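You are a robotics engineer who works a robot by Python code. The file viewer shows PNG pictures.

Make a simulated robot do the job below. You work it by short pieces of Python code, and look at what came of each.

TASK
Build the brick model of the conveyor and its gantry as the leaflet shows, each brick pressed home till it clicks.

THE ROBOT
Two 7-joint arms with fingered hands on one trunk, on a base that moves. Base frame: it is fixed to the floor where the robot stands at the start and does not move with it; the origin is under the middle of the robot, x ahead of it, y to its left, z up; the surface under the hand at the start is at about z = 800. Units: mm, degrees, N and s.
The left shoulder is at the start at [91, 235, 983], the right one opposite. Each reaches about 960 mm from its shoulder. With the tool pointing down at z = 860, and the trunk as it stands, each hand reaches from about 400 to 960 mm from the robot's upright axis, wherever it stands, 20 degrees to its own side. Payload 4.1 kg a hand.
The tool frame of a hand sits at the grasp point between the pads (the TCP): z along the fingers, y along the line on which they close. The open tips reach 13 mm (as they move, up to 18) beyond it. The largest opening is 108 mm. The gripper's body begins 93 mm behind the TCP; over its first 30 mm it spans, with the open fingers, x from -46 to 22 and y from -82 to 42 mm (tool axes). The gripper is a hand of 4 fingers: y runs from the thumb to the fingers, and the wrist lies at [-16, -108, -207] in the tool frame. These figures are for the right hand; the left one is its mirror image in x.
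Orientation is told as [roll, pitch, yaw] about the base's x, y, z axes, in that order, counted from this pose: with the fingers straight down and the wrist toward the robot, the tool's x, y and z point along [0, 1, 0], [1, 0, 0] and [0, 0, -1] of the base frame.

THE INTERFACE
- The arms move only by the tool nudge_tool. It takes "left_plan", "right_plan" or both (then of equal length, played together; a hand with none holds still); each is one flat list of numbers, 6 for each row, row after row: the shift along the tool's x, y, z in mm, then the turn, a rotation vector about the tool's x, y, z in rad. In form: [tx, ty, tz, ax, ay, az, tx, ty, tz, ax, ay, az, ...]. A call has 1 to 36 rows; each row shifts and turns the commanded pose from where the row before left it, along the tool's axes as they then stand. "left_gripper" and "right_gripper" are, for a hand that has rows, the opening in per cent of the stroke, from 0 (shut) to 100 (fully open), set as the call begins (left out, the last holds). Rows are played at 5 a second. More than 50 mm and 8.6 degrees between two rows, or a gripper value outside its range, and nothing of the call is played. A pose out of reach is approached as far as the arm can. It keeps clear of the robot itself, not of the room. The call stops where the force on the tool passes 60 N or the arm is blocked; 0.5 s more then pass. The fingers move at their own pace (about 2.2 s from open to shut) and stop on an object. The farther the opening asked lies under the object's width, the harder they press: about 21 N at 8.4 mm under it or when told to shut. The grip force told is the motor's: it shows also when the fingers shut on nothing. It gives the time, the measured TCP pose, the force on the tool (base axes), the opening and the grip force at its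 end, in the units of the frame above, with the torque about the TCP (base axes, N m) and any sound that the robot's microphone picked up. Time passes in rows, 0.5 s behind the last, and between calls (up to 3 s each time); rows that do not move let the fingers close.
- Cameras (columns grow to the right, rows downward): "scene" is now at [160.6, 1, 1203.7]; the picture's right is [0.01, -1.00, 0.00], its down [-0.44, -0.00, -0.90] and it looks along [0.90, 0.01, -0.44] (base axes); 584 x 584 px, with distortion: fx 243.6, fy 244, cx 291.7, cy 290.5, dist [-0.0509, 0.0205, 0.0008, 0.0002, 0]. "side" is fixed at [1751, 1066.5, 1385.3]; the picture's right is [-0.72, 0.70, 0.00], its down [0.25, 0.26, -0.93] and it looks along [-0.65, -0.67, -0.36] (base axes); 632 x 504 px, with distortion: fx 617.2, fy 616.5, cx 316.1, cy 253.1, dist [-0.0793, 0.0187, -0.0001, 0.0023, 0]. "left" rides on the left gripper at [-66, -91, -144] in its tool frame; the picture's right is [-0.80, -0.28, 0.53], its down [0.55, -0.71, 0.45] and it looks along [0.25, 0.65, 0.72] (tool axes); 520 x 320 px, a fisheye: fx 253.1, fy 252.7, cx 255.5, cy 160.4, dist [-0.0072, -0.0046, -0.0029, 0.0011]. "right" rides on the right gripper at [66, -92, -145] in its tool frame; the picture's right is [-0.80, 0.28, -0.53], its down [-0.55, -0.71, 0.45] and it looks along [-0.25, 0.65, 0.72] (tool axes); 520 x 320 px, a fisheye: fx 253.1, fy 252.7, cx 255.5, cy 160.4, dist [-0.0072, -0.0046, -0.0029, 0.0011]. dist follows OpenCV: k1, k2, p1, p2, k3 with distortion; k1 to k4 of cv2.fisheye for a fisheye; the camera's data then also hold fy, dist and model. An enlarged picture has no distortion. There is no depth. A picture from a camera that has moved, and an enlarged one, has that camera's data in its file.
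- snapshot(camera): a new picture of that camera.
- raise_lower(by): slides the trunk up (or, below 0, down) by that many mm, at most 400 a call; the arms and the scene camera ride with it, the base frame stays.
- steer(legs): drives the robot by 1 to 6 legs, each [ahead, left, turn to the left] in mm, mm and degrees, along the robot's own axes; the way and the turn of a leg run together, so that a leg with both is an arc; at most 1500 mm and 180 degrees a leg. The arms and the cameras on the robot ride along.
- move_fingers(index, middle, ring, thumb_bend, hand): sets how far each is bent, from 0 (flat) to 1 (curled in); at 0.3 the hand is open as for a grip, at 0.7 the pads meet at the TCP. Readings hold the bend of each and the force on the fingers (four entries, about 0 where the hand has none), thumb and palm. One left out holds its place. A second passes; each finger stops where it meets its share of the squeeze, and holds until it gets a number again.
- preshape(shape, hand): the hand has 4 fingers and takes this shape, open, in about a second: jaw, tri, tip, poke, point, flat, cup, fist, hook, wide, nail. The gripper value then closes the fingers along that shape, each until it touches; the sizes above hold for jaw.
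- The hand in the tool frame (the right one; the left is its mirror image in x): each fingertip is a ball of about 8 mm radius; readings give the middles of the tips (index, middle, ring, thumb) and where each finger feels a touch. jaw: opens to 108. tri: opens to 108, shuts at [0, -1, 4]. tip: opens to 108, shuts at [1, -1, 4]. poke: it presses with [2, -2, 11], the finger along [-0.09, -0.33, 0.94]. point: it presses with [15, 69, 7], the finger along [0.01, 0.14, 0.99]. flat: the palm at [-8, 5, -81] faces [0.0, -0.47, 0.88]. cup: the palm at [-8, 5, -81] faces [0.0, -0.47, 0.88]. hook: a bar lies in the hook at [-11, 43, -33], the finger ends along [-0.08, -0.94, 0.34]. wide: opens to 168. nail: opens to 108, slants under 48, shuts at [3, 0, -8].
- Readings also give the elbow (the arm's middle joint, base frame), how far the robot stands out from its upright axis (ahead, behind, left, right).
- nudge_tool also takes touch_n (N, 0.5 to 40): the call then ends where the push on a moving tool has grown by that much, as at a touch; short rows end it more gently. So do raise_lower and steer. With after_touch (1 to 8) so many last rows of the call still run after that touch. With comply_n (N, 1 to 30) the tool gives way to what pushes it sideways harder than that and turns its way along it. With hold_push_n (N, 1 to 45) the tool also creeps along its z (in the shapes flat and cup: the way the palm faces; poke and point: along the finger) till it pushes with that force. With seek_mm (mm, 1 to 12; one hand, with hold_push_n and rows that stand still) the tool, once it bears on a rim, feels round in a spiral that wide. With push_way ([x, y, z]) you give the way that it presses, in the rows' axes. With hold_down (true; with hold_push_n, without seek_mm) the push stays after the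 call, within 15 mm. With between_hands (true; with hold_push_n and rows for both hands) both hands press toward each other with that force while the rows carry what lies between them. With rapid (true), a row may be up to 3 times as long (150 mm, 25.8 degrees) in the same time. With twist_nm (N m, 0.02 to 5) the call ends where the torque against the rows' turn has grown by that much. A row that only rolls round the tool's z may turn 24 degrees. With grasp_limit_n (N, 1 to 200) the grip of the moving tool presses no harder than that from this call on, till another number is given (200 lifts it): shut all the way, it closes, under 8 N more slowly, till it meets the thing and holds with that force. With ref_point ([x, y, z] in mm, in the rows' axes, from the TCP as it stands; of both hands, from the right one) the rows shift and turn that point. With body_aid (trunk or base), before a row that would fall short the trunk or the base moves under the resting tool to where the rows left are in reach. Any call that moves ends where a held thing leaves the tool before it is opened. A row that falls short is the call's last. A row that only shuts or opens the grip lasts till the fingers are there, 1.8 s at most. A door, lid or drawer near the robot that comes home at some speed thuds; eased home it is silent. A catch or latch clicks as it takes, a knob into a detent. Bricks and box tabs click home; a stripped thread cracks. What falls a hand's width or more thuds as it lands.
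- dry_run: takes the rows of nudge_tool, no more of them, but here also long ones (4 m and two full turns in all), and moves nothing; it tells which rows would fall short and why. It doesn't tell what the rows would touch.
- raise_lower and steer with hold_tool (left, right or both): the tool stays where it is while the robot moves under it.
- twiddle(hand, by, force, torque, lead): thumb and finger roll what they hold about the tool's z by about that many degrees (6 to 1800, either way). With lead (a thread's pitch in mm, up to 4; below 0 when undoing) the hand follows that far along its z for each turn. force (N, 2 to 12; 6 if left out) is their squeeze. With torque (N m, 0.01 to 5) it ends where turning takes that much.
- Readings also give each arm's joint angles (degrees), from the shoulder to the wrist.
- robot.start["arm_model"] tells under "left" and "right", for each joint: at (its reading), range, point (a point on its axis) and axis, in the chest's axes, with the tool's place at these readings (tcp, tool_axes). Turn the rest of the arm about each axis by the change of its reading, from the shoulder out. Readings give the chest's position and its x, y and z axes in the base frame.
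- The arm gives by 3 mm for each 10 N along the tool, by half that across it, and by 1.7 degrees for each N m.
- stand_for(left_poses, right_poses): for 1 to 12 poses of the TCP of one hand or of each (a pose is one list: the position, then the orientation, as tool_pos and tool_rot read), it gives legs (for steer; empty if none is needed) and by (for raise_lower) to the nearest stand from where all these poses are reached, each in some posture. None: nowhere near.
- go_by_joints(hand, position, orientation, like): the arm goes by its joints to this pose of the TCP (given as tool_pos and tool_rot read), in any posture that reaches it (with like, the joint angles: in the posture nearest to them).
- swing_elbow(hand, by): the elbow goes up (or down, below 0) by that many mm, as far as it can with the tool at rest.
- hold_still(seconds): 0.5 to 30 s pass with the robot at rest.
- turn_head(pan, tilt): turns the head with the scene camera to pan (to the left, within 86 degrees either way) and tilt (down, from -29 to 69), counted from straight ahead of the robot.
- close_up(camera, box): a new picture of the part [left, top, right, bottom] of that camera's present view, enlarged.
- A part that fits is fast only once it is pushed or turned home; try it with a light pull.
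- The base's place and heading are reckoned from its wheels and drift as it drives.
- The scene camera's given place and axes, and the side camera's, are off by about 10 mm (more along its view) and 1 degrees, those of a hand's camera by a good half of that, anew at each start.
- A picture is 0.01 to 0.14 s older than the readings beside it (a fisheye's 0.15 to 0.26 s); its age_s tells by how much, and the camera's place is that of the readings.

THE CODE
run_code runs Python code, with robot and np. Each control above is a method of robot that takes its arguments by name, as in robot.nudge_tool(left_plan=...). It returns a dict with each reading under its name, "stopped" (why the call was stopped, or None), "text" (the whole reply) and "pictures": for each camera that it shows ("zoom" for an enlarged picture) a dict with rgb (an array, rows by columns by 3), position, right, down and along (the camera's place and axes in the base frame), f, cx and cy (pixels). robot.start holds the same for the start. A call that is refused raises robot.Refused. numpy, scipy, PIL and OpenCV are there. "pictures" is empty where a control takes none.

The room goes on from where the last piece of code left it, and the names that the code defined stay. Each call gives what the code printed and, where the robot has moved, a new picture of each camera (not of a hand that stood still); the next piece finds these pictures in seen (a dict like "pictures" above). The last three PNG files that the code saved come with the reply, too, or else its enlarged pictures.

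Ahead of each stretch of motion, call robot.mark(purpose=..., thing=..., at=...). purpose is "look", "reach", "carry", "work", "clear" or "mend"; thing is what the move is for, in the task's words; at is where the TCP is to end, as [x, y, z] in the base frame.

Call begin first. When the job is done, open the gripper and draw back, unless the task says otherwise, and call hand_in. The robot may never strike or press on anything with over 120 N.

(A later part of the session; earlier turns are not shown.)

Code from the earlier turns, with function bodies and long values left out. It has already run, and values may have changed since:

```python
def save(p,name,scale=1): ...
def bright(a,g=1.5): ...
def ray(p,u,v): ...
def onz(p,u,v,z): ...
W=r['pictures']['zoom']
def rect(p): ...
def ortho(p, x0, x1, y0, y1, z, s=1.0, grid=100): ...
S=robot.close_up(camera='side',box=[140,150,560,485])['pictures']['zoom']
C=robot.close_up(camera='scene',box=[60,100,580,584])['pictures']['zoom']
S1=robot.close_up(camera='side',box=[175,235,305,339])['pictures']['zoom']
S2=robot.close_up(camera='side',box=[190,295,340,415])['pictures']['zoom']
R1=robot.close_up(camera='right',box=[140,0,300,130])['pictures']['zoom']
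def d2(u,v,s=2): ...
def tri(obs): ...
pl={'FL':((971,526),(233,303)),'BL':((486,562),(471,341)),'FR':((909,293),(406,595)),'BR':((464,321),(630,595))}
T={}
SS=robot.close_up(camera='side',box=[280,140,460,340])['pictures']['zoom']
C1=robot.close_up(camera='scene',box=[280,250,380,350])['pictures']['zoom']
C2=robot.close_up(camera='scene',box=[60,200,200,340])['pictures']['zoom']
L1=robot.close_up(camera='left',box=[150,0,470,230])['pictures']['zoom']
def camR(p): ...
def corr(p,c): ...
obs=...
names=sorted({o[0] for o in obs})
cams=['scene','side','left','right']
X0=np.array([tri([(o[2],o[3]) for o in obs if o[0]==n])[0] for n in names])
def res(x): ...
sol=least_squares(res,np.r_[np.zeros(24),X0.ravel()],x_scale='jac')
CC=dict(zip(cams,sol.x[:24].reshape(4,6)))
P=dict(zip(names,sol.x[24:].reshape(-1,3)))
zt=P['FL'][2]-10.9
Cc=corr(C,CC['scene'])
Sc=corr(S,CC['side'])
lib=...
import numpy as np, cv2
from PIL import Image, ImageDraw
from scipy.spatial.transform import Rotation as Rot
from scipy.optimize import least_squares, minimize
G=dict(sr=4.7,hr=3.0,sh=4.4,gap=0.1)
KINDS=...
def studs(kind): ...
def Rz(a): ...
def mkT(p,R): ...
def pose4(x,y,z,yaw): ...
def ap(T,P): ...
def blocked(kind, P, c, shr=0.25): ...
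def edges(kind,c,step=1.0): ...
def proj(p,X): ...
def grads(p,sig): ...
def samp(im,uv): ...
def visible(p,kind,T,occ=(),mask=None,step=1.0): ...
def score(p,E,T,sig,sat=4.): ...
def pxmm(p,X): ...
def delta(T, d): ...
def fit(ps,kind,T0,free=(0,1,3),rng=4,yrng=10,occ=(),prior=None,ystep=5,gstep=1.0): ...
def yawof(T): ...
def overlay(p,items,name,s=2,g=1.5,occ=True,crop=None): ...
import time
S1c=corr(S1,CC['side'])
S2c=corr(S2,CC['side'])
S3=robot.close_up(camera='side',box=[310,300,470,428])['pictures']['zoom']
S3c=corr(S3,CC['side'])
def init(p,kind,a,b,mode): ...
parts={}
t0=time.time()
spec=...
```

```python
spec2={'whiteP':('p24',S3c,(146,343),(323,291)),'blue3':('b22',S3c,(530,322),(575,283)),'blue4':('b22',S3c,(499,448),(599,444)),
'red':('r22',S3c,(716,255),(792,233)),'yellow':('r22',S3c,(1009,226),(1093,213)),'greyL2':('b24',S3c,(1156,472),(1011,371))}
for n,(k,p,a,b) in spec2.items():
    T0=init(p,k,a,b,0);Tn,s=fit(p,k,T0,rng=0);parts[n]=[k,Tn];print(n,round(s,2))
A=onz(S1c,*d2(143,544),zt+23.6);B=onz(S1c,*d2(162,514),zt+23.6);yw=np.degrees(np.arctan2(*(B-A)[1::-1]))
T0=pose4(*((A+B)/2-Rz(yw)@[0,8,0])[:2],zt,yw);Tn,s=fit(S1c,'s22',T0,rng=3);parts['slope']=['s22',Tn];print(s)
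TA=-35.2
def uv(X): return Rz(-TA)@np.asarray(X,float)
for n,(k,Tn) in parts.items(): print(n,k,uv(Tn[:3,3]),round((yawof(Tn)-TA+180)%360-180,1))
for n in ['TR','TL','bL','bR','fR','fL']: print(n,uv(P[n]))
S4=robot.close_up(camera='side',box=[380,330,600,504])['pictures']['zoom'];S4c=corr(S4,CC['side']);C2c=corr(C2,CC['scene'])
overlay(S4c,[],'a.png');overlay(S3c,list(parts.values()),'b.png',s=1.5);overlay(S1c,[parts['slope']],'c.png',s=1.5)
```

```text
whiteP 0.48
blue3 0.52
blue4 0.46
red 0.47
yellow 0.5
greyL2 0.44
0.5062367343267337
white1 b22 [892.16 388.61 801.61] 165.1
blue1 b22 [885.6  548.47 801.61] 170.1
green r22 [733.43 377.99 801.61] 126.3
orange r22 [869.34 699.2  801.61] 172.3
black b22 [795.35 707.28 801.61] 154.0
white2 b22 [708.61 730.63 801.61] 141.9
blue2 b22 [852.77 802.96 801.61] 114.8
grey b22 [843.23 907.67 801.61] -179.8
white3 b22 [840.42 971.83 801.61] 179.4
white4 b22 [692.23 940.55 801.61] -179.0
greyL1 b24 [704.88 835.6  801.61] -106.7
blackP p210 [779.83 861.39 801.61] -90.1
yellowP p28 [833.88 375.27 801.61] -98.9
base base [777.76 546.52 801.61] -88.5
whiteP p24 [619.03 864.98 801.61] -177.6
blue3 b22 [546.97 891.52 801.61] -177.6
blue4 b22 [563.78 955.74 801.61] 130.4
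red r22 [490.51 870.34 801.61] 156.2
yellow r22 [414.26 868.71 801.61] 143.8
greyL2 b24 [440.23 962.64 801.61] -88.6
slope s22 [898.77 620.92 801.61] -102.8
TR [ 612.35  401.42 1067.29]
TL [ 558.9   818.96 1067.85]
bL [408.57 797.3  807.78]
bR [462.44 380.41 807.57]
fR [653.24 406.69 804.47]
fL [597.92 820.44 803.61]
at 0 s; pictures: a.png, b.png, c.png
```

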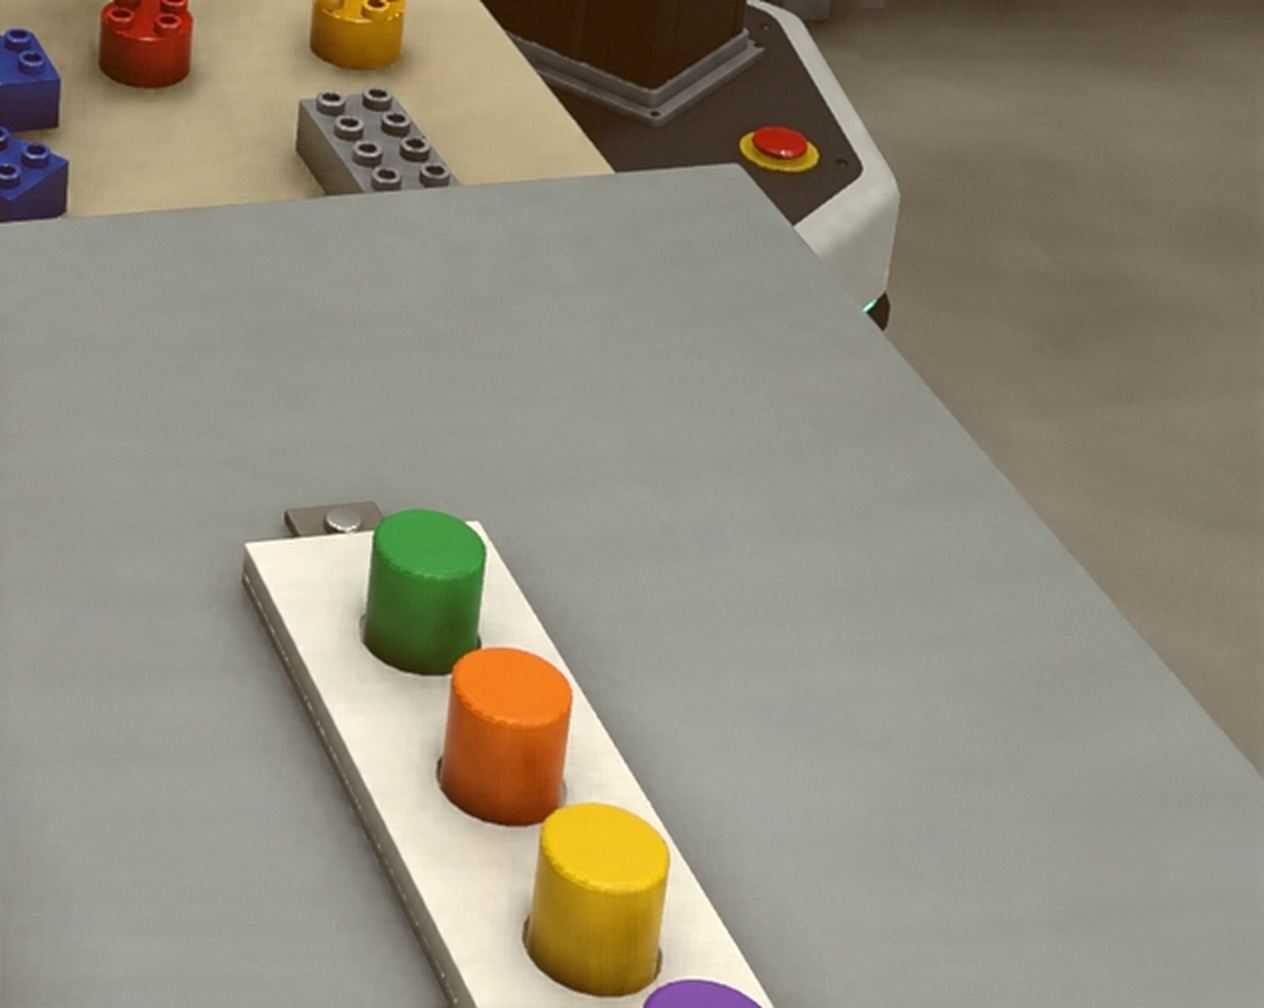

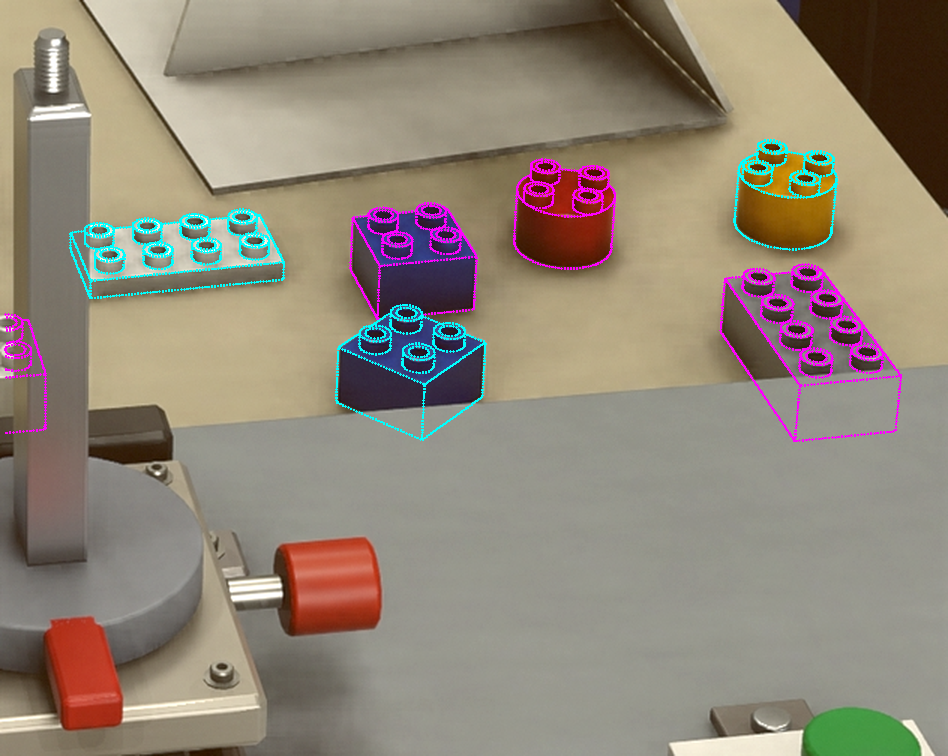

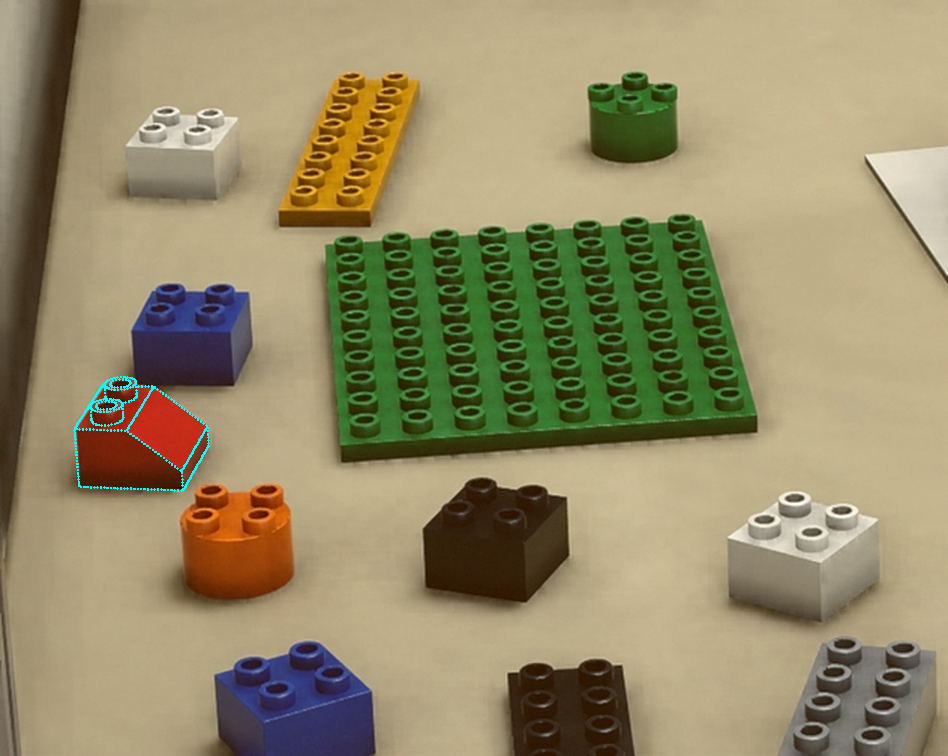

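```python
X,e=tri([(S4c,d2(738,164)),(C2c,d2(455,728))]);print('nb corner',uv(X),e);znb=X[2]
X,e=tri([(S4c,d2(428,541)),(C2c,d2(643,450))]);print('green peg',uv(X),e)
pb=onz(S2c,*d2(1085,830),znb+55);print('post base',uv(pb))
d=ray(S2c,*d2(1078,92));o=S2c['position'];tt=np.linalg.norm((pb-o)[:2])/np.linalg.norm(d[:2]);print('post top',uv(o+d*tt))
print('rail end',uv(onz(S2c,*d2(800,655),znb+30)),uv(onz(S2c,*d2(1240,622),znb+30)))
print('nb edge',uv(onz(S2c,*d2(0,752),znb)))
C1c=corr(C1,CC['scene']);R1c=corr(R1,CC['right'])
print('back edge',uv(onz(C1c,*d2(1160,503),zt)),uv(onz(C1c,*d2(280,280),zt)),uv(onz(R1c,*d2(400,10),zt)),uv(onz(R1c,*d2(990,965),zt)))
C3=robot.close_up(camera='scene',box=[400,400,584,584])['pictures']['zoom'];C3c=corr(C3,CC['scene'])
C4=robot.close_up(camera='scene',box=[440,240,584,384])['pictures']['zoom'];C4c=corr(C4,CC['scene'])
S5=robot.close_up(camera='side',box=[60,130,330,450])['pictures']['zoom'];S5c=corr(S5,CC['side'])
overlay(C3c,[],'a.png',s=1.5,g=2.2);overlay(C4c,[],'b.png',s=1.5,g=2);overlay(S5c,[],'c.png',s=1.5,g=1.8)
r=robot.dry_run(right_plan=[0,0,-100,0,0,0]);print(r)
```

```text
nb corner [ 359.13 1036.55  850.64] [1.3, 1.3]
green peg [ 538.78 1245.97  890.79] [1.3, 1.3]
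post base [ 706.64 1171.07  905.64]
post top [ 708.35 1170.8  1040.14]
rail end [ 743.85 1072.78  880.64] [ 662.35 1073.43  880.64]
nb edge [ 890.86 1037.11  850.64]
back edge [939.72 293.59 801.61] [935.82 618.61 801.61] [937.93 894.97 801.61] [934.76 274.1  801.61]
{'stopped': None, 'text': 'every row is in reach\nright fingertips at the last pose, as now bent (base frame): [[587.0, -184.0, 1090.0], [588.0, -203.0, 1090.0], [588.0, -221.0, 1094.0], [465.0, -200.0, 1092.0]]', 'every row is in reach': '', 'right fingertips at the last pose, as now bent (base frame)': [[587.0, -184.0, 1090.0], [588.0, -203.0, 1090.0], [588.0, -221.0, 1094.0], [465.0, -200.0, 1092.0]], 'pictures': {}}
at 0 s; pictures: scene, side, a.png, b.png, c.png
```

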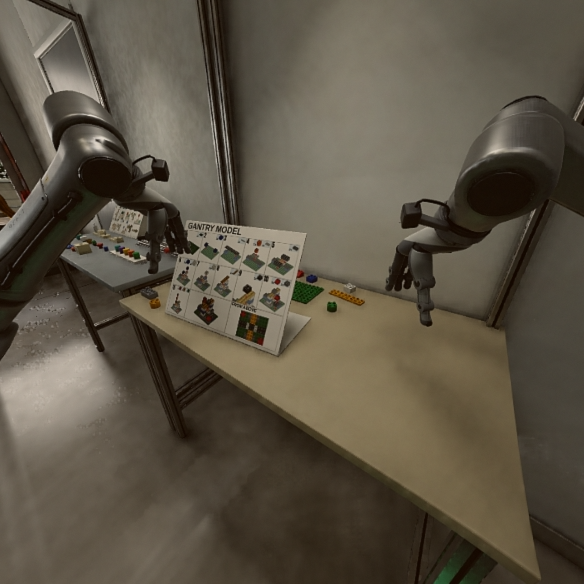

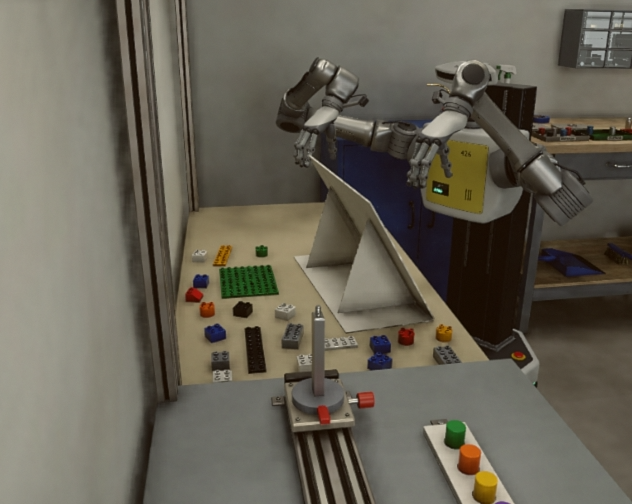

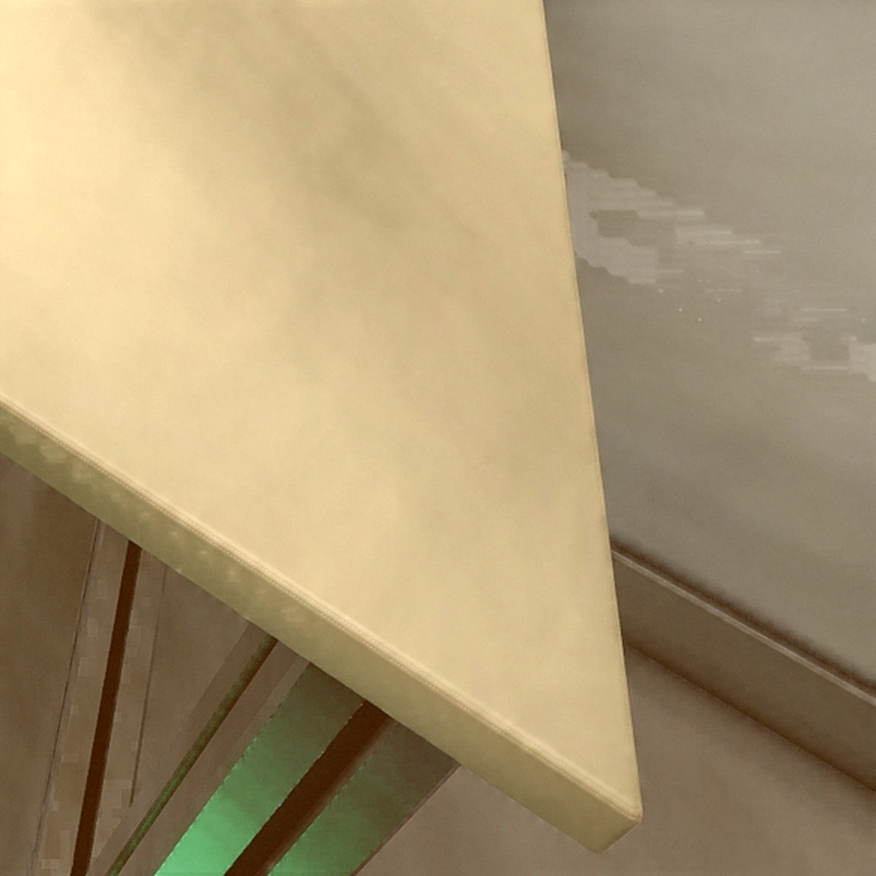

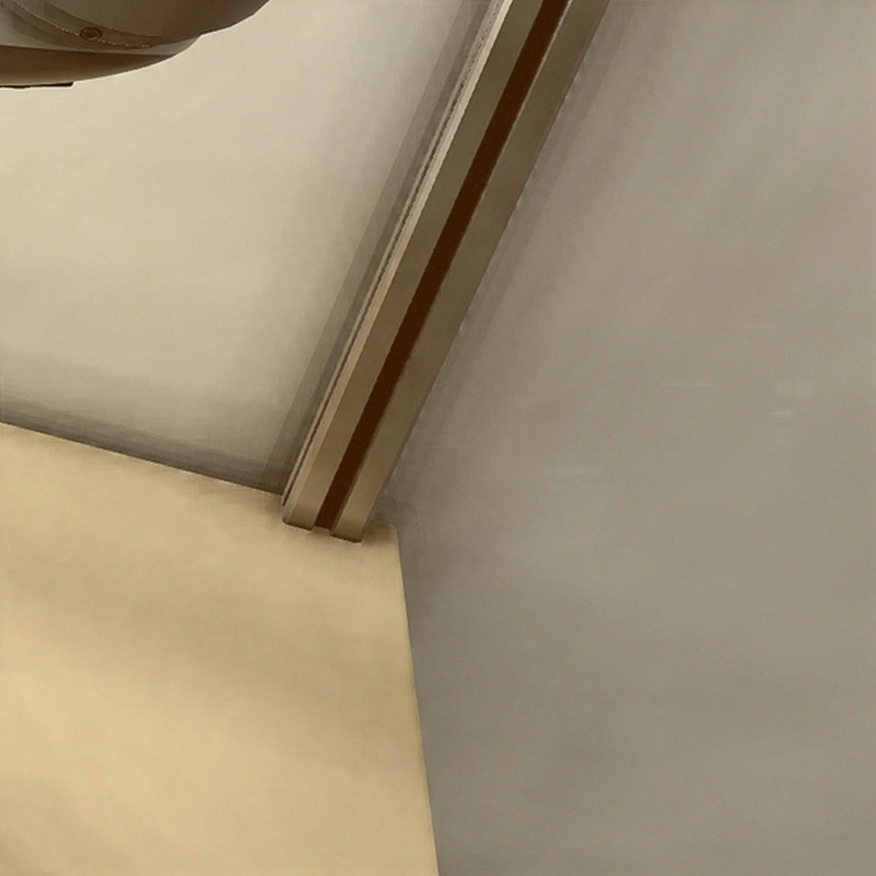

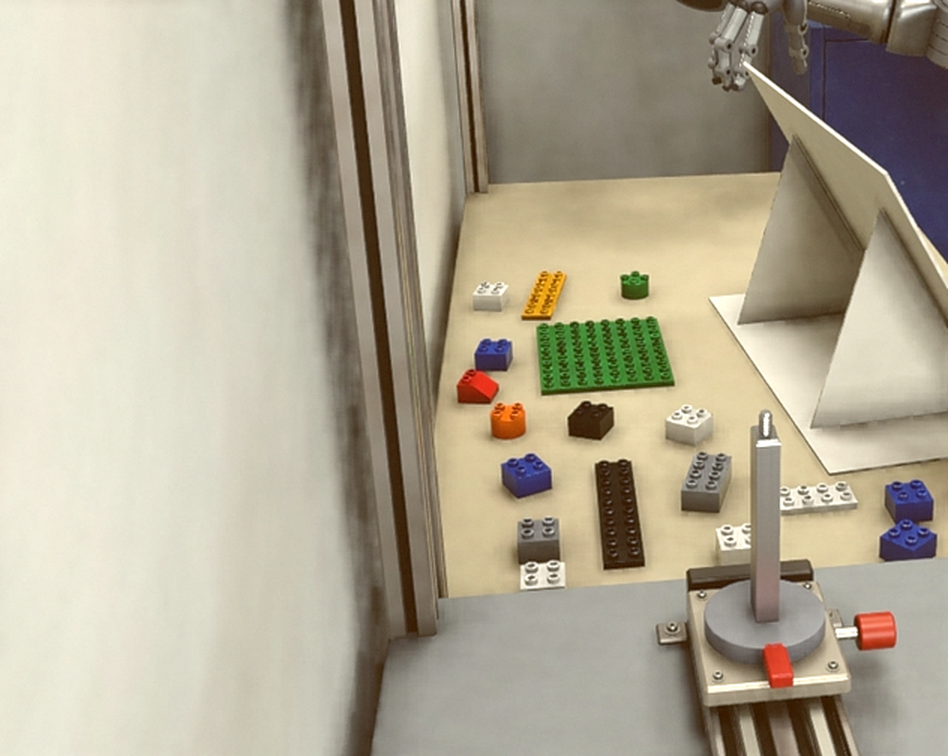

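```python
print('wall foot',uv(onz(C3c,*d2(625,640,1.5),0)),uv(onz(C3c,*d2(875,790,1.5),0)))
print('post R',uv(onz(C4c,*d2(283,522,1.5),zt)),uv(onz(C4c,*d2(362,542,1.5),zt)),'corner',uv(onz(C4c,*d2(396,526,1.5),zt)), uv(onz(C3c,*d2(640,818,1.5),zt)))
print('post nb',uv(onz(S5c,*d2(436,633,1.5),znb)),uv(onz(S5c,*d2(407,636,1.5),znb)),uv(onz(S5c,*d2(438,598,1.5),znb)))
lib2=r'''
AM=robot.start['arm_model']
R0=np.array([[0,1,0],[1,0,0],[0,0,-1.]]).T
def rpy2R(r): return Rot.from_euler('xyz',r,degrees=True).as_matrix()@R0
def R2rpy(R): return Rot.from_matrix(R@R0.T).as_euler('xyz',degrees=True)
def toolT(rd,h): return mkT(rd[h+'_tool_pos'],rpy2R(rd[h+'_tool_rot']))
def orth(M):
    U,_,Vt=np.linalg.svd(M);return U@Vt
def chestT(rd): return mkT(rd['chest position'],orth(np.array(rd['chest axes']).T))
_A={h:dict(at=np.array(AM[h]['at']),pt=np.array(AM[h]['point']),ax=np.array(AM[h]['axis'])/np.linalg.norm(AM[h]['axis'],axis=1,keepdims=True),
   T=mkT(AM[h]['tcp'],orth(np.array(AM[h]['tool_axes']).T)),rng=np.array(AM[h]['range'])) for h in('left','right')}
def _rot(a,t):
    K=np.array([[0,-a[2],a[1]],[a[2],0,-a[0]],[-a[1],a[0],0]]);return np.eye(3)+np.sin(t)*K+(1-np.cos(t))*K@K
def fk(h,q,Ch):
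    A=_A[h];M=Ch.copy();pts=[];axs=[];Ms=[]
    for i in range(7):
        pts.append(M[:3,:3]@A['pt'][i]+M[:3,3]);axs.append(M[:3,:3]@A['ax'][i])
        R=_rot(A['ax'][i],np.radians(q[i]-A['at'][i]));M=M@mkT(A['pt'][i]-R@A['pt'][i],R);Ms.append(M)
    return M@A['T'],np.array(pts),np.array(axs),Ms
def jac(T,pts,axs): return np.vstack([np.cross(axs,T[:3,3]-pts).T,axs.T*300])
def perr(T,Tg): return np.r_[Tg[:3,3]-T[:3,3],Rot.from_matrix(Tg[:3,:3]@T[:3,:3].T).as_rotvec()*300]
def ik(h,q,Ch,Tg,n=30):
    q=np.array(q,float);lo,hi=_A[h]['rng'].T
    for _ in range(n):
        T,pts,axs,_m=fk(h,q,Ch);e=perr(T,Tg)
        if np.linalg.norm(e)<.05: break
        J=jac(T,pts,axs);e=e*min(1,80/np.linalg.norm(e))
        dq=J.T@np.linalg.solve(J@J.T+25*np.eye(6),e)
        sat=((q>=hi-1e-6)&(dq>0))|((q<=lo+1e-6)&(dq<0))
        if sat.any():
            J=J*~sat;dq=J.T@np.linalg.solve(J@J.T+25*np.eye(6),e)
        q=np.clip(q+np.degrees(dq),lo,hi)
    return q,float(np.linalg.norm(perr(fk(h,q,Ch)[0],Tg)))
'''
open('lib2.py','w').write(lib2);exec(lib2)
st=robot.start;Ch=chestT(st)
def drawarm(p,rd,name,s=2):
    im=overlay(p,[],None,s=s);d=ImageDraw.Draw(im)
    for h in('left','right'):
        T,pts,axs,_=fk(h,rd[h+'_joint angles'],chestT(rd));pp=np.vstack([pts,T[:3,3]]);q=proj(p,pp)*s
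        d.line([tuple(x) for x in q],fill=(255,0,0),width=2)
        for i in range(7):
            r=50*pxmm(p,pp[i])*s;d.ellipse([*(q[i]-r),*(q[i]+r)],outline=(0,255,255));d.text(q[i],str(i+1),fill=(255,255,0))
            d.line([tuple(x) for x in proj(p,[pp[i]-axs[i]*50,pp[i]+axs[i]*50])*s],fill=(0,255,0))
    im.save(name)
for h in('left','right'): print(fk(h,st[h+'_joint angles'],Ch)[0][:3,3],st[h+'_tool_pos'])
S6=robot.close_up(camera='side',box=[400,45,620,235])['pictures']['zoom'];drawarm(corr(S6,CC['side']),st,'a.png')
S7=robot.close_up(camera='side',box=[265,45,425,175])['pictures']['zoom'];drawarm(corr(S7,CC['side']),st,'b.png')
C5=robot.close_up(camera='scene',box=[0,60,584,400])['pictures']['zoom'];drawarm(corr(C5,CC['scene']),st,'c.png',2.4)
```

```text
wall foot [ 946.92 -389.8     0.  ] [ 945.74 -522.99    0.  ]
post R [908.78 -28.36 801.61] [909.93 -58.37 801.61] corner [935.49 -72.05 801.61] [358.07 -70.86 801.61]
post nb [ 907.73 1076.44  850.64] [ 925.93 1077.08  850.64] [ 908.81 1035.97  850.64]
[ 617.25  259.52 1045.41] [621.9, 259.4, 1042.5]
[ 522.84 -193.01  996.24] [527.8, -192.6, 992.9]
at 0 s; pictures: a.png, b.png, c.png
```

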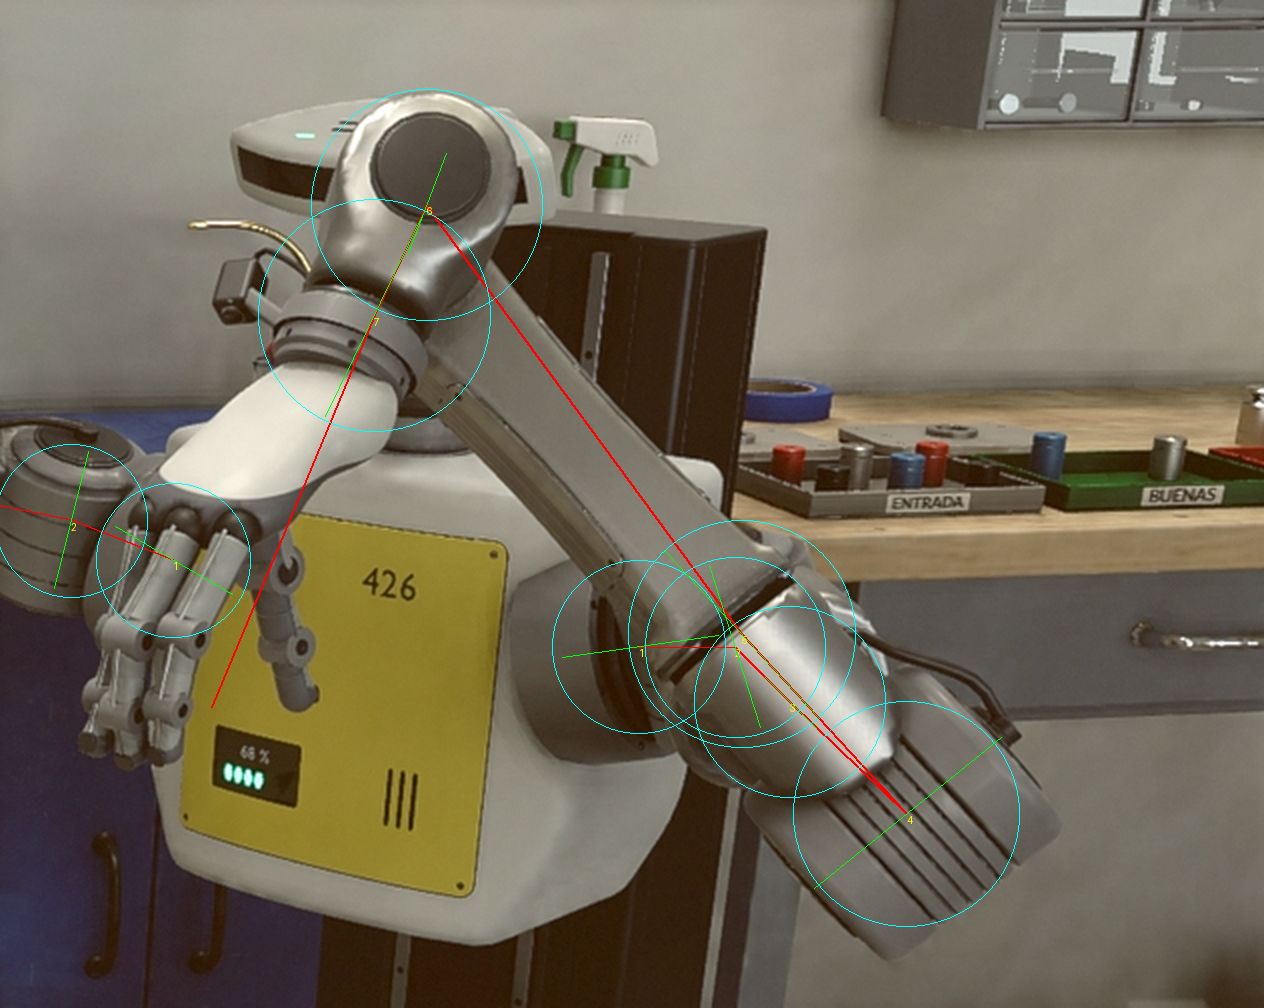

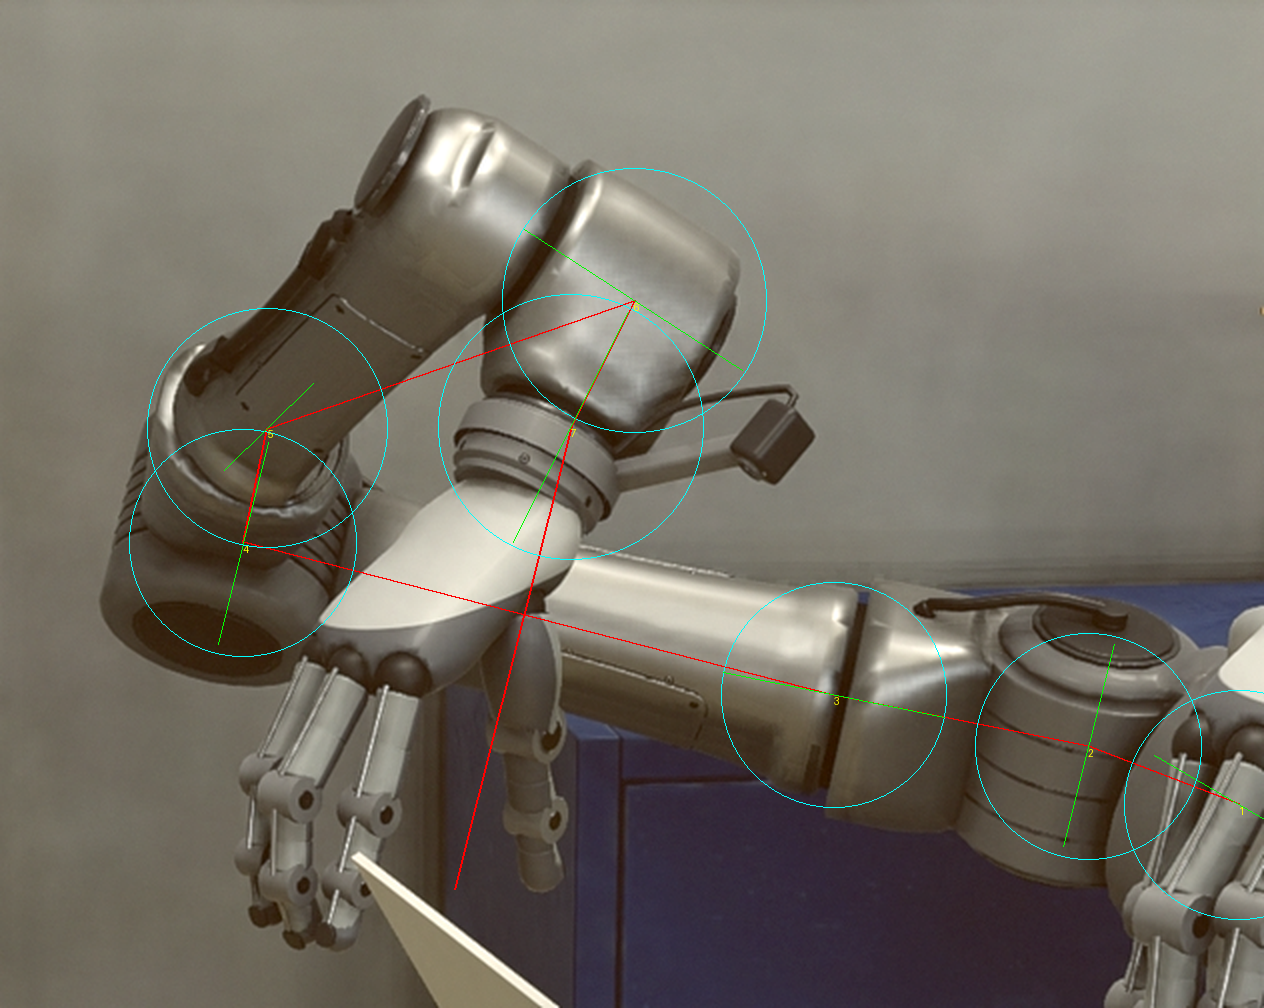

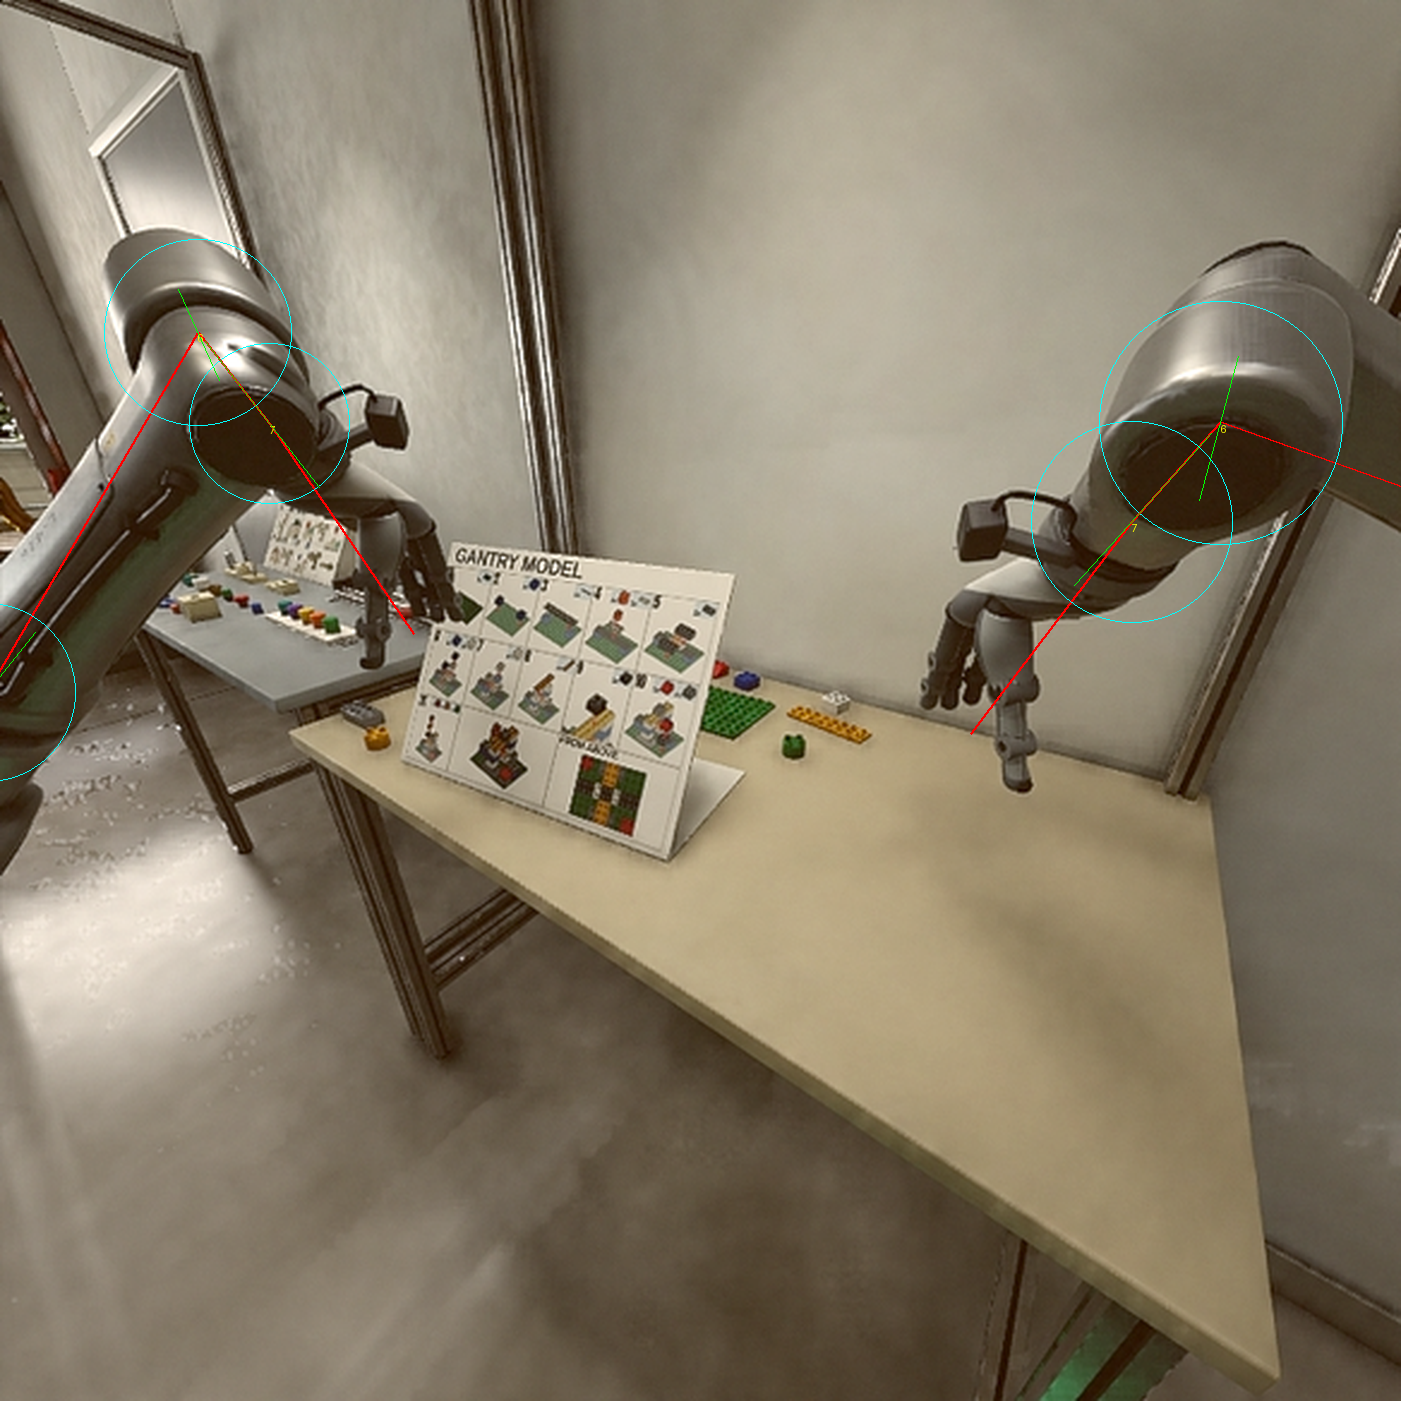

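```python
lib3=r'''
from scipy.spatial import cKDTree
def quadpts(a,b,c,d,s=8):
    a,b,c,d=map(lambda x:np.array(x,float),(a,b,c,d))
    n=int(max(np.linalg.norm(b-a),np.linalg.norm(c-d))/s)+2;m=int(max(np.linalg.norm(d-a),np.linalg.norm(c-b))/s)+2
    S,T=np.meshgrid(np.linspace(0,1,n),np.linspace(0,1,m));S=S.reshape(-1,1);T=T.reshape(-1,1)
    return (a*(1-S)+b*S)*(1-T)+(d*(1-S)+c*S)*T
def boxpts(u0,u1,v0,v1,z0,z1,s=10):
    return np.vstack([quadpts((u0,v0,z1),(u1,v0,z1),(u1,v1,z1),(u0,v1,z1),s)]+[quadpts((*a,z0),(*b,z0),(*b,z1),(*a,z1),s) for a,b in
      [((u0,v0),(u1,v0)),((u1,v0),(u1,v1)),((u1,v1),(u0,v1)),((u0,v1),(u0,v0))]])
def hand_spheres(h):
    s=1 if h=='right' else -1;L=[]
    L+=[(66,-97,-152,24),(45,-92,-155,14),(25,-88,-158,14)]       # camera and bracket
    L+=[(-13,-55,-135,34),(-13,-30,-115,32),(-12,-5,-105,30),(5,18,-98,20),(-28,18,-95,22),(-12,20,-97,22),(0,-42,-85,22)]
    for x in(9,-10,-32):
        L+=[(x,38,-68,13),(x,46,-42,13),(x,40,-18,11),(x,31,2,9)]
    L+=[(-4,-50,-58,14),(-4,-46,-30,13),(-3,-31,0,9)]
    L=np.array(L,float);L[:,0]*=s;return L
HS={h:hand_spheres(h) for h in('left','right')}
def seg(a,b,r,n): return np.c_[np.linspace(a,b,n),np.full(n,r)]
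def arm_spheres(h,q,Ch,hand=True):
    T,p,a,_=fk(h,q,Ch);sg=-1 if h=='right' else 1
    S=[seg(p[1],p[3],55,7),seg(p[3]-a[3]*25,p[3]+a[3]*25,62,2),seg(p[3],p[4],52,3),seg(p[4],p[5]+sg*a[5]*62,42,8),
       seg(p[5]-sg*a[5]*12,p[5]+sg*a[5]*72,47,4),seg(p[5],p[6]+a[6]*22,40,4)]
    if hand: S.append(np.c_[ap(T,HS[h][:,:3]),HS[h][:,3]])
    return np.vstack(S)
def clear_sph(S):
    # S in table frame
    out={k:float((t.query(S[:,:3])[0]-S[:,3]).min()) for k,t in ENV.items()}
    out['wall']=float((WALL-S[:,0]-S[:,3]).min());return out
def Hpose(u,v,z,yaw,lean=0,tilt=0):
    return mkT([u,v,z],Rz(yaw)@R0@Rot.from_euler('y',lean,degrees=True).as_matrix()@Rot.from_euler('x',tilt,degrees=True).as_matrix())
def nullvec(h,q,Ch):
    T,p,a,_=fk(h,q,Ch);return np.linalg.svd(jac(T,p,a))[2][-1]
def family(h,q,Ch,Tg,step=6,n=45):
    out=[q];lo,hi=_A[h]['rng'].T
    for s in(1,-1):
        x=q.copy();d=nullvec(h,x,Ch)*s;L=[]
        for i in range(n):
            nv=nullvec(h,x,Ch);d=nv*np.sign(nv@d);y=x+d*step
            if (y<lo).any() or (y>hi).any(): break
            x,e=ik(h,y,Ch,Tg,6)
            if e>1: break
            L.append(x)
        out=out+L if s==1 else L[::-1]+out
    return out
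'''
open('lib3.py','w').write(lib3);exec(lib3)
LP={n:uv(P[n]) for n in ['TR','TL','bL','bR','fR','fL']}
SSc=corr(SS,CC['side'])
def onplane(p,uvp,a,n):
    d=uv(ray(p,*uvp));o=uv(p['position']);return o+d*((a-o)@n)/(d@n)
nb=np.cross(LP['TL']-LP['TR'],LP['bR']-LP['TR']);nb/=np.linalg.norm(nb)
sup=[]
for foot,top,front in [((310,645),(433,233),None),((468,869),(625,392),(850,812))]:
    f=uv(onz(SSc,*d2(*foot),zt+3));t=onplane(SSc,d2(*top),LP['TR'],nb);fr=f+(LP['bL']-LP['fL'])*.95;sup.append((f,t,fr));print(f,t,fr)
leaf=np.vstack([quadpts(LP['TR'],LP['TL'],LP['bL'],LP['bR'])]+[quadpts(f,fr,t,t) for f,t,fr in sup])
other=np.vstack([boxpts(359,958,1036,1400,820,851),boxpts(660,745,1072,1400,851,885),boxpts(650,760,1120,1225,851,910),boxpts(697,717,1161,1181,900,1045),boxpts(908,940,1046,1078,851,1700),boxpts(908,940,988,1020,800,1700),boxpts(908,940,-60,-28,800,1700),boxpts(505,570,1205,1400,851,892)])
ENV={'leaf':cKDTree(leaf),'nb':cKDTree(other)};WALL=958
def chest(u0,v0,hd,rise): return mkT([u0,v0,968+rise],Rz(hd))
keyL={'blackP':(780,861,807,0),'blackP>':(778,546,832,1.5),'front>':(730,546,817,-88.5),'back>':(826,546,817,-88.5),'top>':(778,546,900,-88.5),'blue>':(778,610,817,-88.5),
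'white3':(840,972,811,0),'greyL2':(440,963,811,-88.6),'yellow':(414,869,811,-80),'blue4':(564,956,811,-49.6),'whiteP':(619,865,807,-87.6),'white2':(709,731,811,-38),'orange':(869,699,811,-20),'greyL1':(705,836,811,-106.7),'corner>':(730,482,817,-88.5)}
keyR={'blue1':(886,548,811,-10),'slope':(899,621,811,77),'white1':(892,389,811,-15),'yellowP':(834,375,807,-9),'yellowP>':(778,546,890,91.5),'corner>':(730,482,836,91.5),'green':(733,378,811,45),'back>':(826,546,836,91.5),'green>':(826,610,817,46)}
rs=np.random.RandomState(0)
def solutions(h,Ch,Tg,ntry=6,seeds=()):
    lo,hi=_A[h]['rng'].T;fams=[]
    for i in range(ntry+len(seeds)):
        q0=seeds[i] if i<len(seeds) else np.r_[rs.uniform(20,130),rs.uniform(10,90),rs.uniform(-90,60),rs.uniform(30,110),rs.uniform(-150,150),rs.uniform(-100,100),rs.uniform(-150,150)]
        q,e=ik(h,q0,Ch,Tg,40)
        if e<1 and not any(np.abs(np.array(f)-q).max(1).min()<8 for f in fams): fams.append(family(h,q,Ch,Tg))
    return fams
t0=time.time()
Cs=chest(200,620,0,400)
for h,key in(('left',keyL),('right',keyR)):
  for n,k in key.items():
    fams=solutions(h,Cs,Hpose(*k),4,[np.array(st[h+'_joint angles'])])
    print(h,n,len(fams))
    for f in fams:
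        c=[min(clear_sph(arm_spheres(h,q,Cs)).values()) for q in f];i=int(np.argmax(c))
        print('    ',len(f),'ok',sum(np.array(c)>10),'best',round(c[i]),np.round(f[i]),'from',np.round(f[0]),'to',np.round(f[-1]))
print(time.time()-t0)
```

```text
83.   22. -126.   75.    4.   14.   80.] from [  99.    9. -145.   87.   87.   19.   17.] to [  34.   -1.  -12.   65. -138.   82.  112.]
left blue> 3
     46 ok 28 best 118 [  80.   18. -121.   71.  162.  -15.  -80.] from [ 30. -22.  13.  69.  14. -90. -82.] to [  80.   18. -121.   71.  162.  -15.  -80.]
     7 ok 7 best 98 [  85.   13. -133.   62. -162.  -21. -107.] from [  88.    6. -147.   57. -135.  -29. -121.] to [  85.   13. -133.   62. -162.  -21. -107.]
     51 ok 48 best 119 [  65.   25. -111.   61.  -28.   23.   90.] from [  86.   13. -147.   79.   80.   21.   14.] to [  31.    6.  -18.   56. -128.   72.  103.]
left white3 1
     77 ok 0 best 9 [ 74.  -8. 126.  74. -30. -50. -89.] from [  80.   -0.  143.   73.  -35.  -44. -101.] to [  74.   47. -144.   75.  -26.  -22.  169.]
left greyL2 3
     63 ok 63 best 14 [-19.  68. -32. 124.  78. -45. -68.] from [ -19.    3.   22.  121.   49. -115.  -97.] to [ 19.  81. -92. 107. -35.  15.  50.]
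     81 ok 81 best 14 [-19.  67. -32. 124.  78. -45. -69.] from [-19.  67. -32. 124.  78. -45. -69.] to [ -19.    5.   35.  104. -133.  113.   61.]
     2 ok 2 best 14 [  60.   72. -130.  108. -157.  -11. -168.] from [  60.   72. -130.  108. -157.  -11. -168.] to [  59.   72. -128.  109. -161.  -10. -165.]
left yellow 3
     51 ok 51 best 12 [ -3.  71. -70. 130.  29. -24. -15.] from [ -24.  -16.   19.  129.   32. -113. -100.] to [  23.   74. -104.  118.  -34.   -8.   56.]
     4 ok 0 best -17 [  65.  -13.  146.  114.  -46. -100.  164.] from [  60.  -20.  136.  116.  -40. -107.  172.] to [  65.  -13.  146.  114.  -46. -100.  164.]
     49 ok 49 best 12 [  24.   74.  -91.  113. -107.    7.  134.] from [ -22.  -18.   41.  117. -148.  114.   56.] to [  34.   73. -100.  116. -136.    7.  169.]
left blue4 3
     69 ok 69 best 29 [ 12.  74. -68.  99. -76.   8. 123.] from [  20.  -23.   66.  113.   10. -112. -103.] to [ 12.  74. -68.  99. -76.   8. 123.]
     13 ok 13 best 29 [  69.   65. -138.  118.  134.   31.  -60.] from [  52.   74. -109.  114.  162.   14.  -95.] to [  72.   61. -145.  119.  131.   36.  -53.]
     6 ok 0 best -15 [ 64. -10. 147. 116. 151. 103.   9.] from [ 64. -10. 147. 116. 151. 103.   9.] to [ 52. -19. 130. 114. 162. 110.  23.]
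left whiteP 2
     66 ok 66 best 77 [  60.   61. -118.  111.   79.   -4.  -33.] from [   6.  -10.   22.  104.   26. -114.  -97.] to [  50.   62. -110.   94.  -27.   15.   65.]
     9 ok 9 best 77 [  78.   44. -143.   89. -132.  -22. -163.] from [  79.   43. -145.   89. -128.  -24. -166.] to [  74.   51. -130.   95. -161.  -13. -140.]
left white2 1
     50 ok 20 best 19 [  79.   32. -146.   95.  -30.  -35.  148.] from [  2. -23.   5. 101.   4. -75. -48.] to [  79.   32. -146.   95.  -30.  -35.  148.]
left orange 1
     46 ok 30 best 22 [ 35.  23. -59.  76.  17. -48.  45.] from [ 26. -21.  14.  69. -11. -56. -21.] to [  80.   21. -145.   70.   -8.  -20.  154.]
left greyL1 5
     43 ok 40 best 100 [  75.   43. -123.   82.  164.  -30. -114.] from [  19.   -3.   14.   84.   31. -115. -103.] to [  75.   43. -123.   82.  164.  -30. -114.]
     11 ok 9 best 88 [ 80. -11. 147.  90. 108.  83.  -6.] from [ 80. -11. 147.  90. 108.  83.  -6.] to [ 58. -23. 107.  88. 132. 106.   7.]
     53 ok 53 best 100 [  75.   42. -143.   83.   23.   30.   24.] from [  20.   -2.   32.   74. -161.  113.   55.] to [  77.   41. -145.   84.   27.   30.   21.]
     2 ok 0 best -33 [ 45. -23.  87.  86. 145. 113.  17.] from [ 45. -23.  87.  86. 145. 113.  17.] to [ 43. -22.  84.  86. 148. 114.  19.]
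     3 ok 3 best 100 [  82.   32. -144.   73. -157.  -36. -141.] from [  83.   30. -146.   72. -153.  -38. -144.] to [  82.   33. -141.   74. -161.  -35. -139.]
left corner> 2
     62 ok 43 best 87 [  76.   10. -128.   69.   17.    6.   67.] from [ 24. -21. -14.  69.  21. -79. -63.] to [ 61.  13. -97.  54. -63.  27. 121.]
     8 ok 8 best 87 [  88.   -1. -132.   61. -161.  -13.  -96.] from [  91.   -8. -146.   55. -129.  -22. -115.] to [  88.   -1. -132.   61. -161.  -13.  -96.]
right blue1 2
     22 ok 22 best 12 [  48.   21.  -58.   63. -162.   60. -112.] from [  48.   21.  -58.   63. -162.   60. -112.] to [  86.    6. -145.   55. -112.   27.  -62.]
     40 ok 14 best 12 [ 55.  24. -95.  72.  21. -57. 104.] from [ 28. -22.   9.  58. -38. -51.  29.] to [  83.   14. -145.   74.   34.  -36.  148.]
right slope 4
     1 ok 0 best 4 [  71.   -2. -146.   10. -160.  -46.  -87.] from [  71.   -2. -146.   10. -160.  -46.  -87.] to [  71.   -2. -146.   10. -160.  -46.  -87.]
     51 ok 0 best 5 [ 67.  -7.  82.   5. -30. -54. -86.] from [ 67.  -7.  82.   5. -30. -54. -86.] to [  72.    6. -114.   26.  162.  -37.  -79.]
     16 ok 0 best 5 [ 59.   4. -96.   5. -29.  49.  84.] from [  70.    9. -145.   32.   33.   36.   70.] to [ 59.   4. -96.   5. -29.  49.  84.]
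     16 ok 0 best 4 [ 73. -12. 144.  39. 114.  56.  57.] from [ 73. -12. 144.  39. 114.  56.  57.] to [ 55. -11.  76.  26. 162.  64.  77.]
right white1 3
     27 ok 0 best 6 [  34.   30.  -36.   69. -164.   57. -129.] from [  34.   30.  -36.   69. -164.   57. -129.] to [  84.   20. -146.   62. -129.   24.  -52.]
     7 ok 0 best 6 [ 83. -14. 141.  63. -50. -18. -62.] from [ 84. -13. 145.  63. -48. -17. -66.] to [ 75. -22. 122.  63. -51. -25. -43.]
     48 ok 0 best 6 [ 32.  29. -54.  74.   8. -58.  73.] from [ 36. -23.  43.  65. -36. -46.   0.] to [  79.   29. -147.   77.   20.  -32.  153.]
right yellowP 2
     30 ok 30 best 64 [  40.   44.  -62.   80. -156.   52. -112.] from [  25.   35.  -33.   81. -163.   57. -135.] to [  86.   23. -146.   79. -154.   32.  -31.]
     46 ok 27 best 64 [  63.   45. -118.   88.   10.  -44.  126.] from [ 24. -22.  32.  80. -23. -54. -11.] to [  75.   38. -140.   86.    7.  -39.  150.]
right yellowP> 3
     7 ok 7 best 86 [  92.   26. -133.   77. -163.  -24. -112.] from [  96.   19. -147.   72. -137.  -32. -128.] to [  92.   26. -133.   77. -163.  -24. -112.]
     61 ok 50 best 86 [  81.   37. -130.   83.   11.   19.   59.] from [  92.   28. -147.   92.   64.   22.   18.] to [  28.  -11.   27.   76. -163.  105.   82.]
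     50 ok 30 best 86 [  87.   33. -121.   85.  161.  -18.  -84.] from [  34.  -23.   27.   82.    8. -109.  -91.] to [  87.   33. -121.   85.  161.  -18.  -84.]
right corner> 2
     6 ok 6 best 64 [  85.   32. -134.   80. -160.  -21. -125.] from [  88.   26. -145.   76. -138.  -28. -139.] to [  85.   32. -134.   80. -160.  -21. -125.]
     2 ok 2 best 22 [ 84. -21. 147.  95. 123.  84.  10.] from [ 84. -21. 147.  95. 123.  84.  10.] to [ 82. -23. 143.  95. 125.  86.  12.]
right green 3
     15 ok 15 best 45 [  67.   54. -112.   91. -162.    9. -110.] from [  60.   56. -108.   83. -106.    2. -172.] to [  67.   54. -112.   91. -162.    9. -110.]
     68 ok 56 best 45 [  59.   56. -110.   83.  -88.   -1.  169.] from [ 22. -22.  42.  96.   7. -90. -77.] to [  59.   56. -110.   83.  -88.   -1.  169.]
     9 ok 9 best 45 [  74.   49. -125.   98.  164.   17.  -68.] from [  74.   49. -125.   98.  164.   17.  -68.] to [  83.   39. -144.  101.  143.   30.  -35.]
right back> 4
     5 ok 5 best 42 [  84.   18. -135.   55. -163.  -35. -110.] from [  86.   13. -147.   51. -146.  -39. -118.] to [  84.   18. -135.   55. -163.  -35. -110.]
     52 ok 41 best 66 [ 57.  30. -90.  50. -47.  44.  89.] from [  82.   23. -147.   68.   45.   31.   38.] to [  35.   -6.   28.   54. -161.   92.   78.]
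     52 ok 26 best 66 [  78.   26. -117.   62.  164.  -30.  -91.] from [  78.   26. -117.   62.  164.  -30.  -91.] to [  54.  -23.   63.   56.  -14.  -93. -108.]
     2 ok 0 best -26 [ 50. -22.  77.  64. 159.  95.  54.] from [ 50. -22.  77.  64. 159.  95.  54.] to [ 48. -22.  73.  63. 162.  95.  56.]
right green> 2
     25 ok 25 best 64 [  57.   28.  -84.   63. -113.   25. -172.] from [  57.   28.  -84.   63. -113.   25. -172.] to [  84.   15. -129.   70. -161.   10.  -76.]
     55 ok 27 best 64 [  77.   22. -132.   66.  -40.   -7.  155.] from [ 24. -23.   9.  74.   2. -67. -45.] to [  78.   21. -133.   64.  -52.   -6.  169.]
8.030143022537231
at 0 s; pictures: none, as the robot has not moved
```

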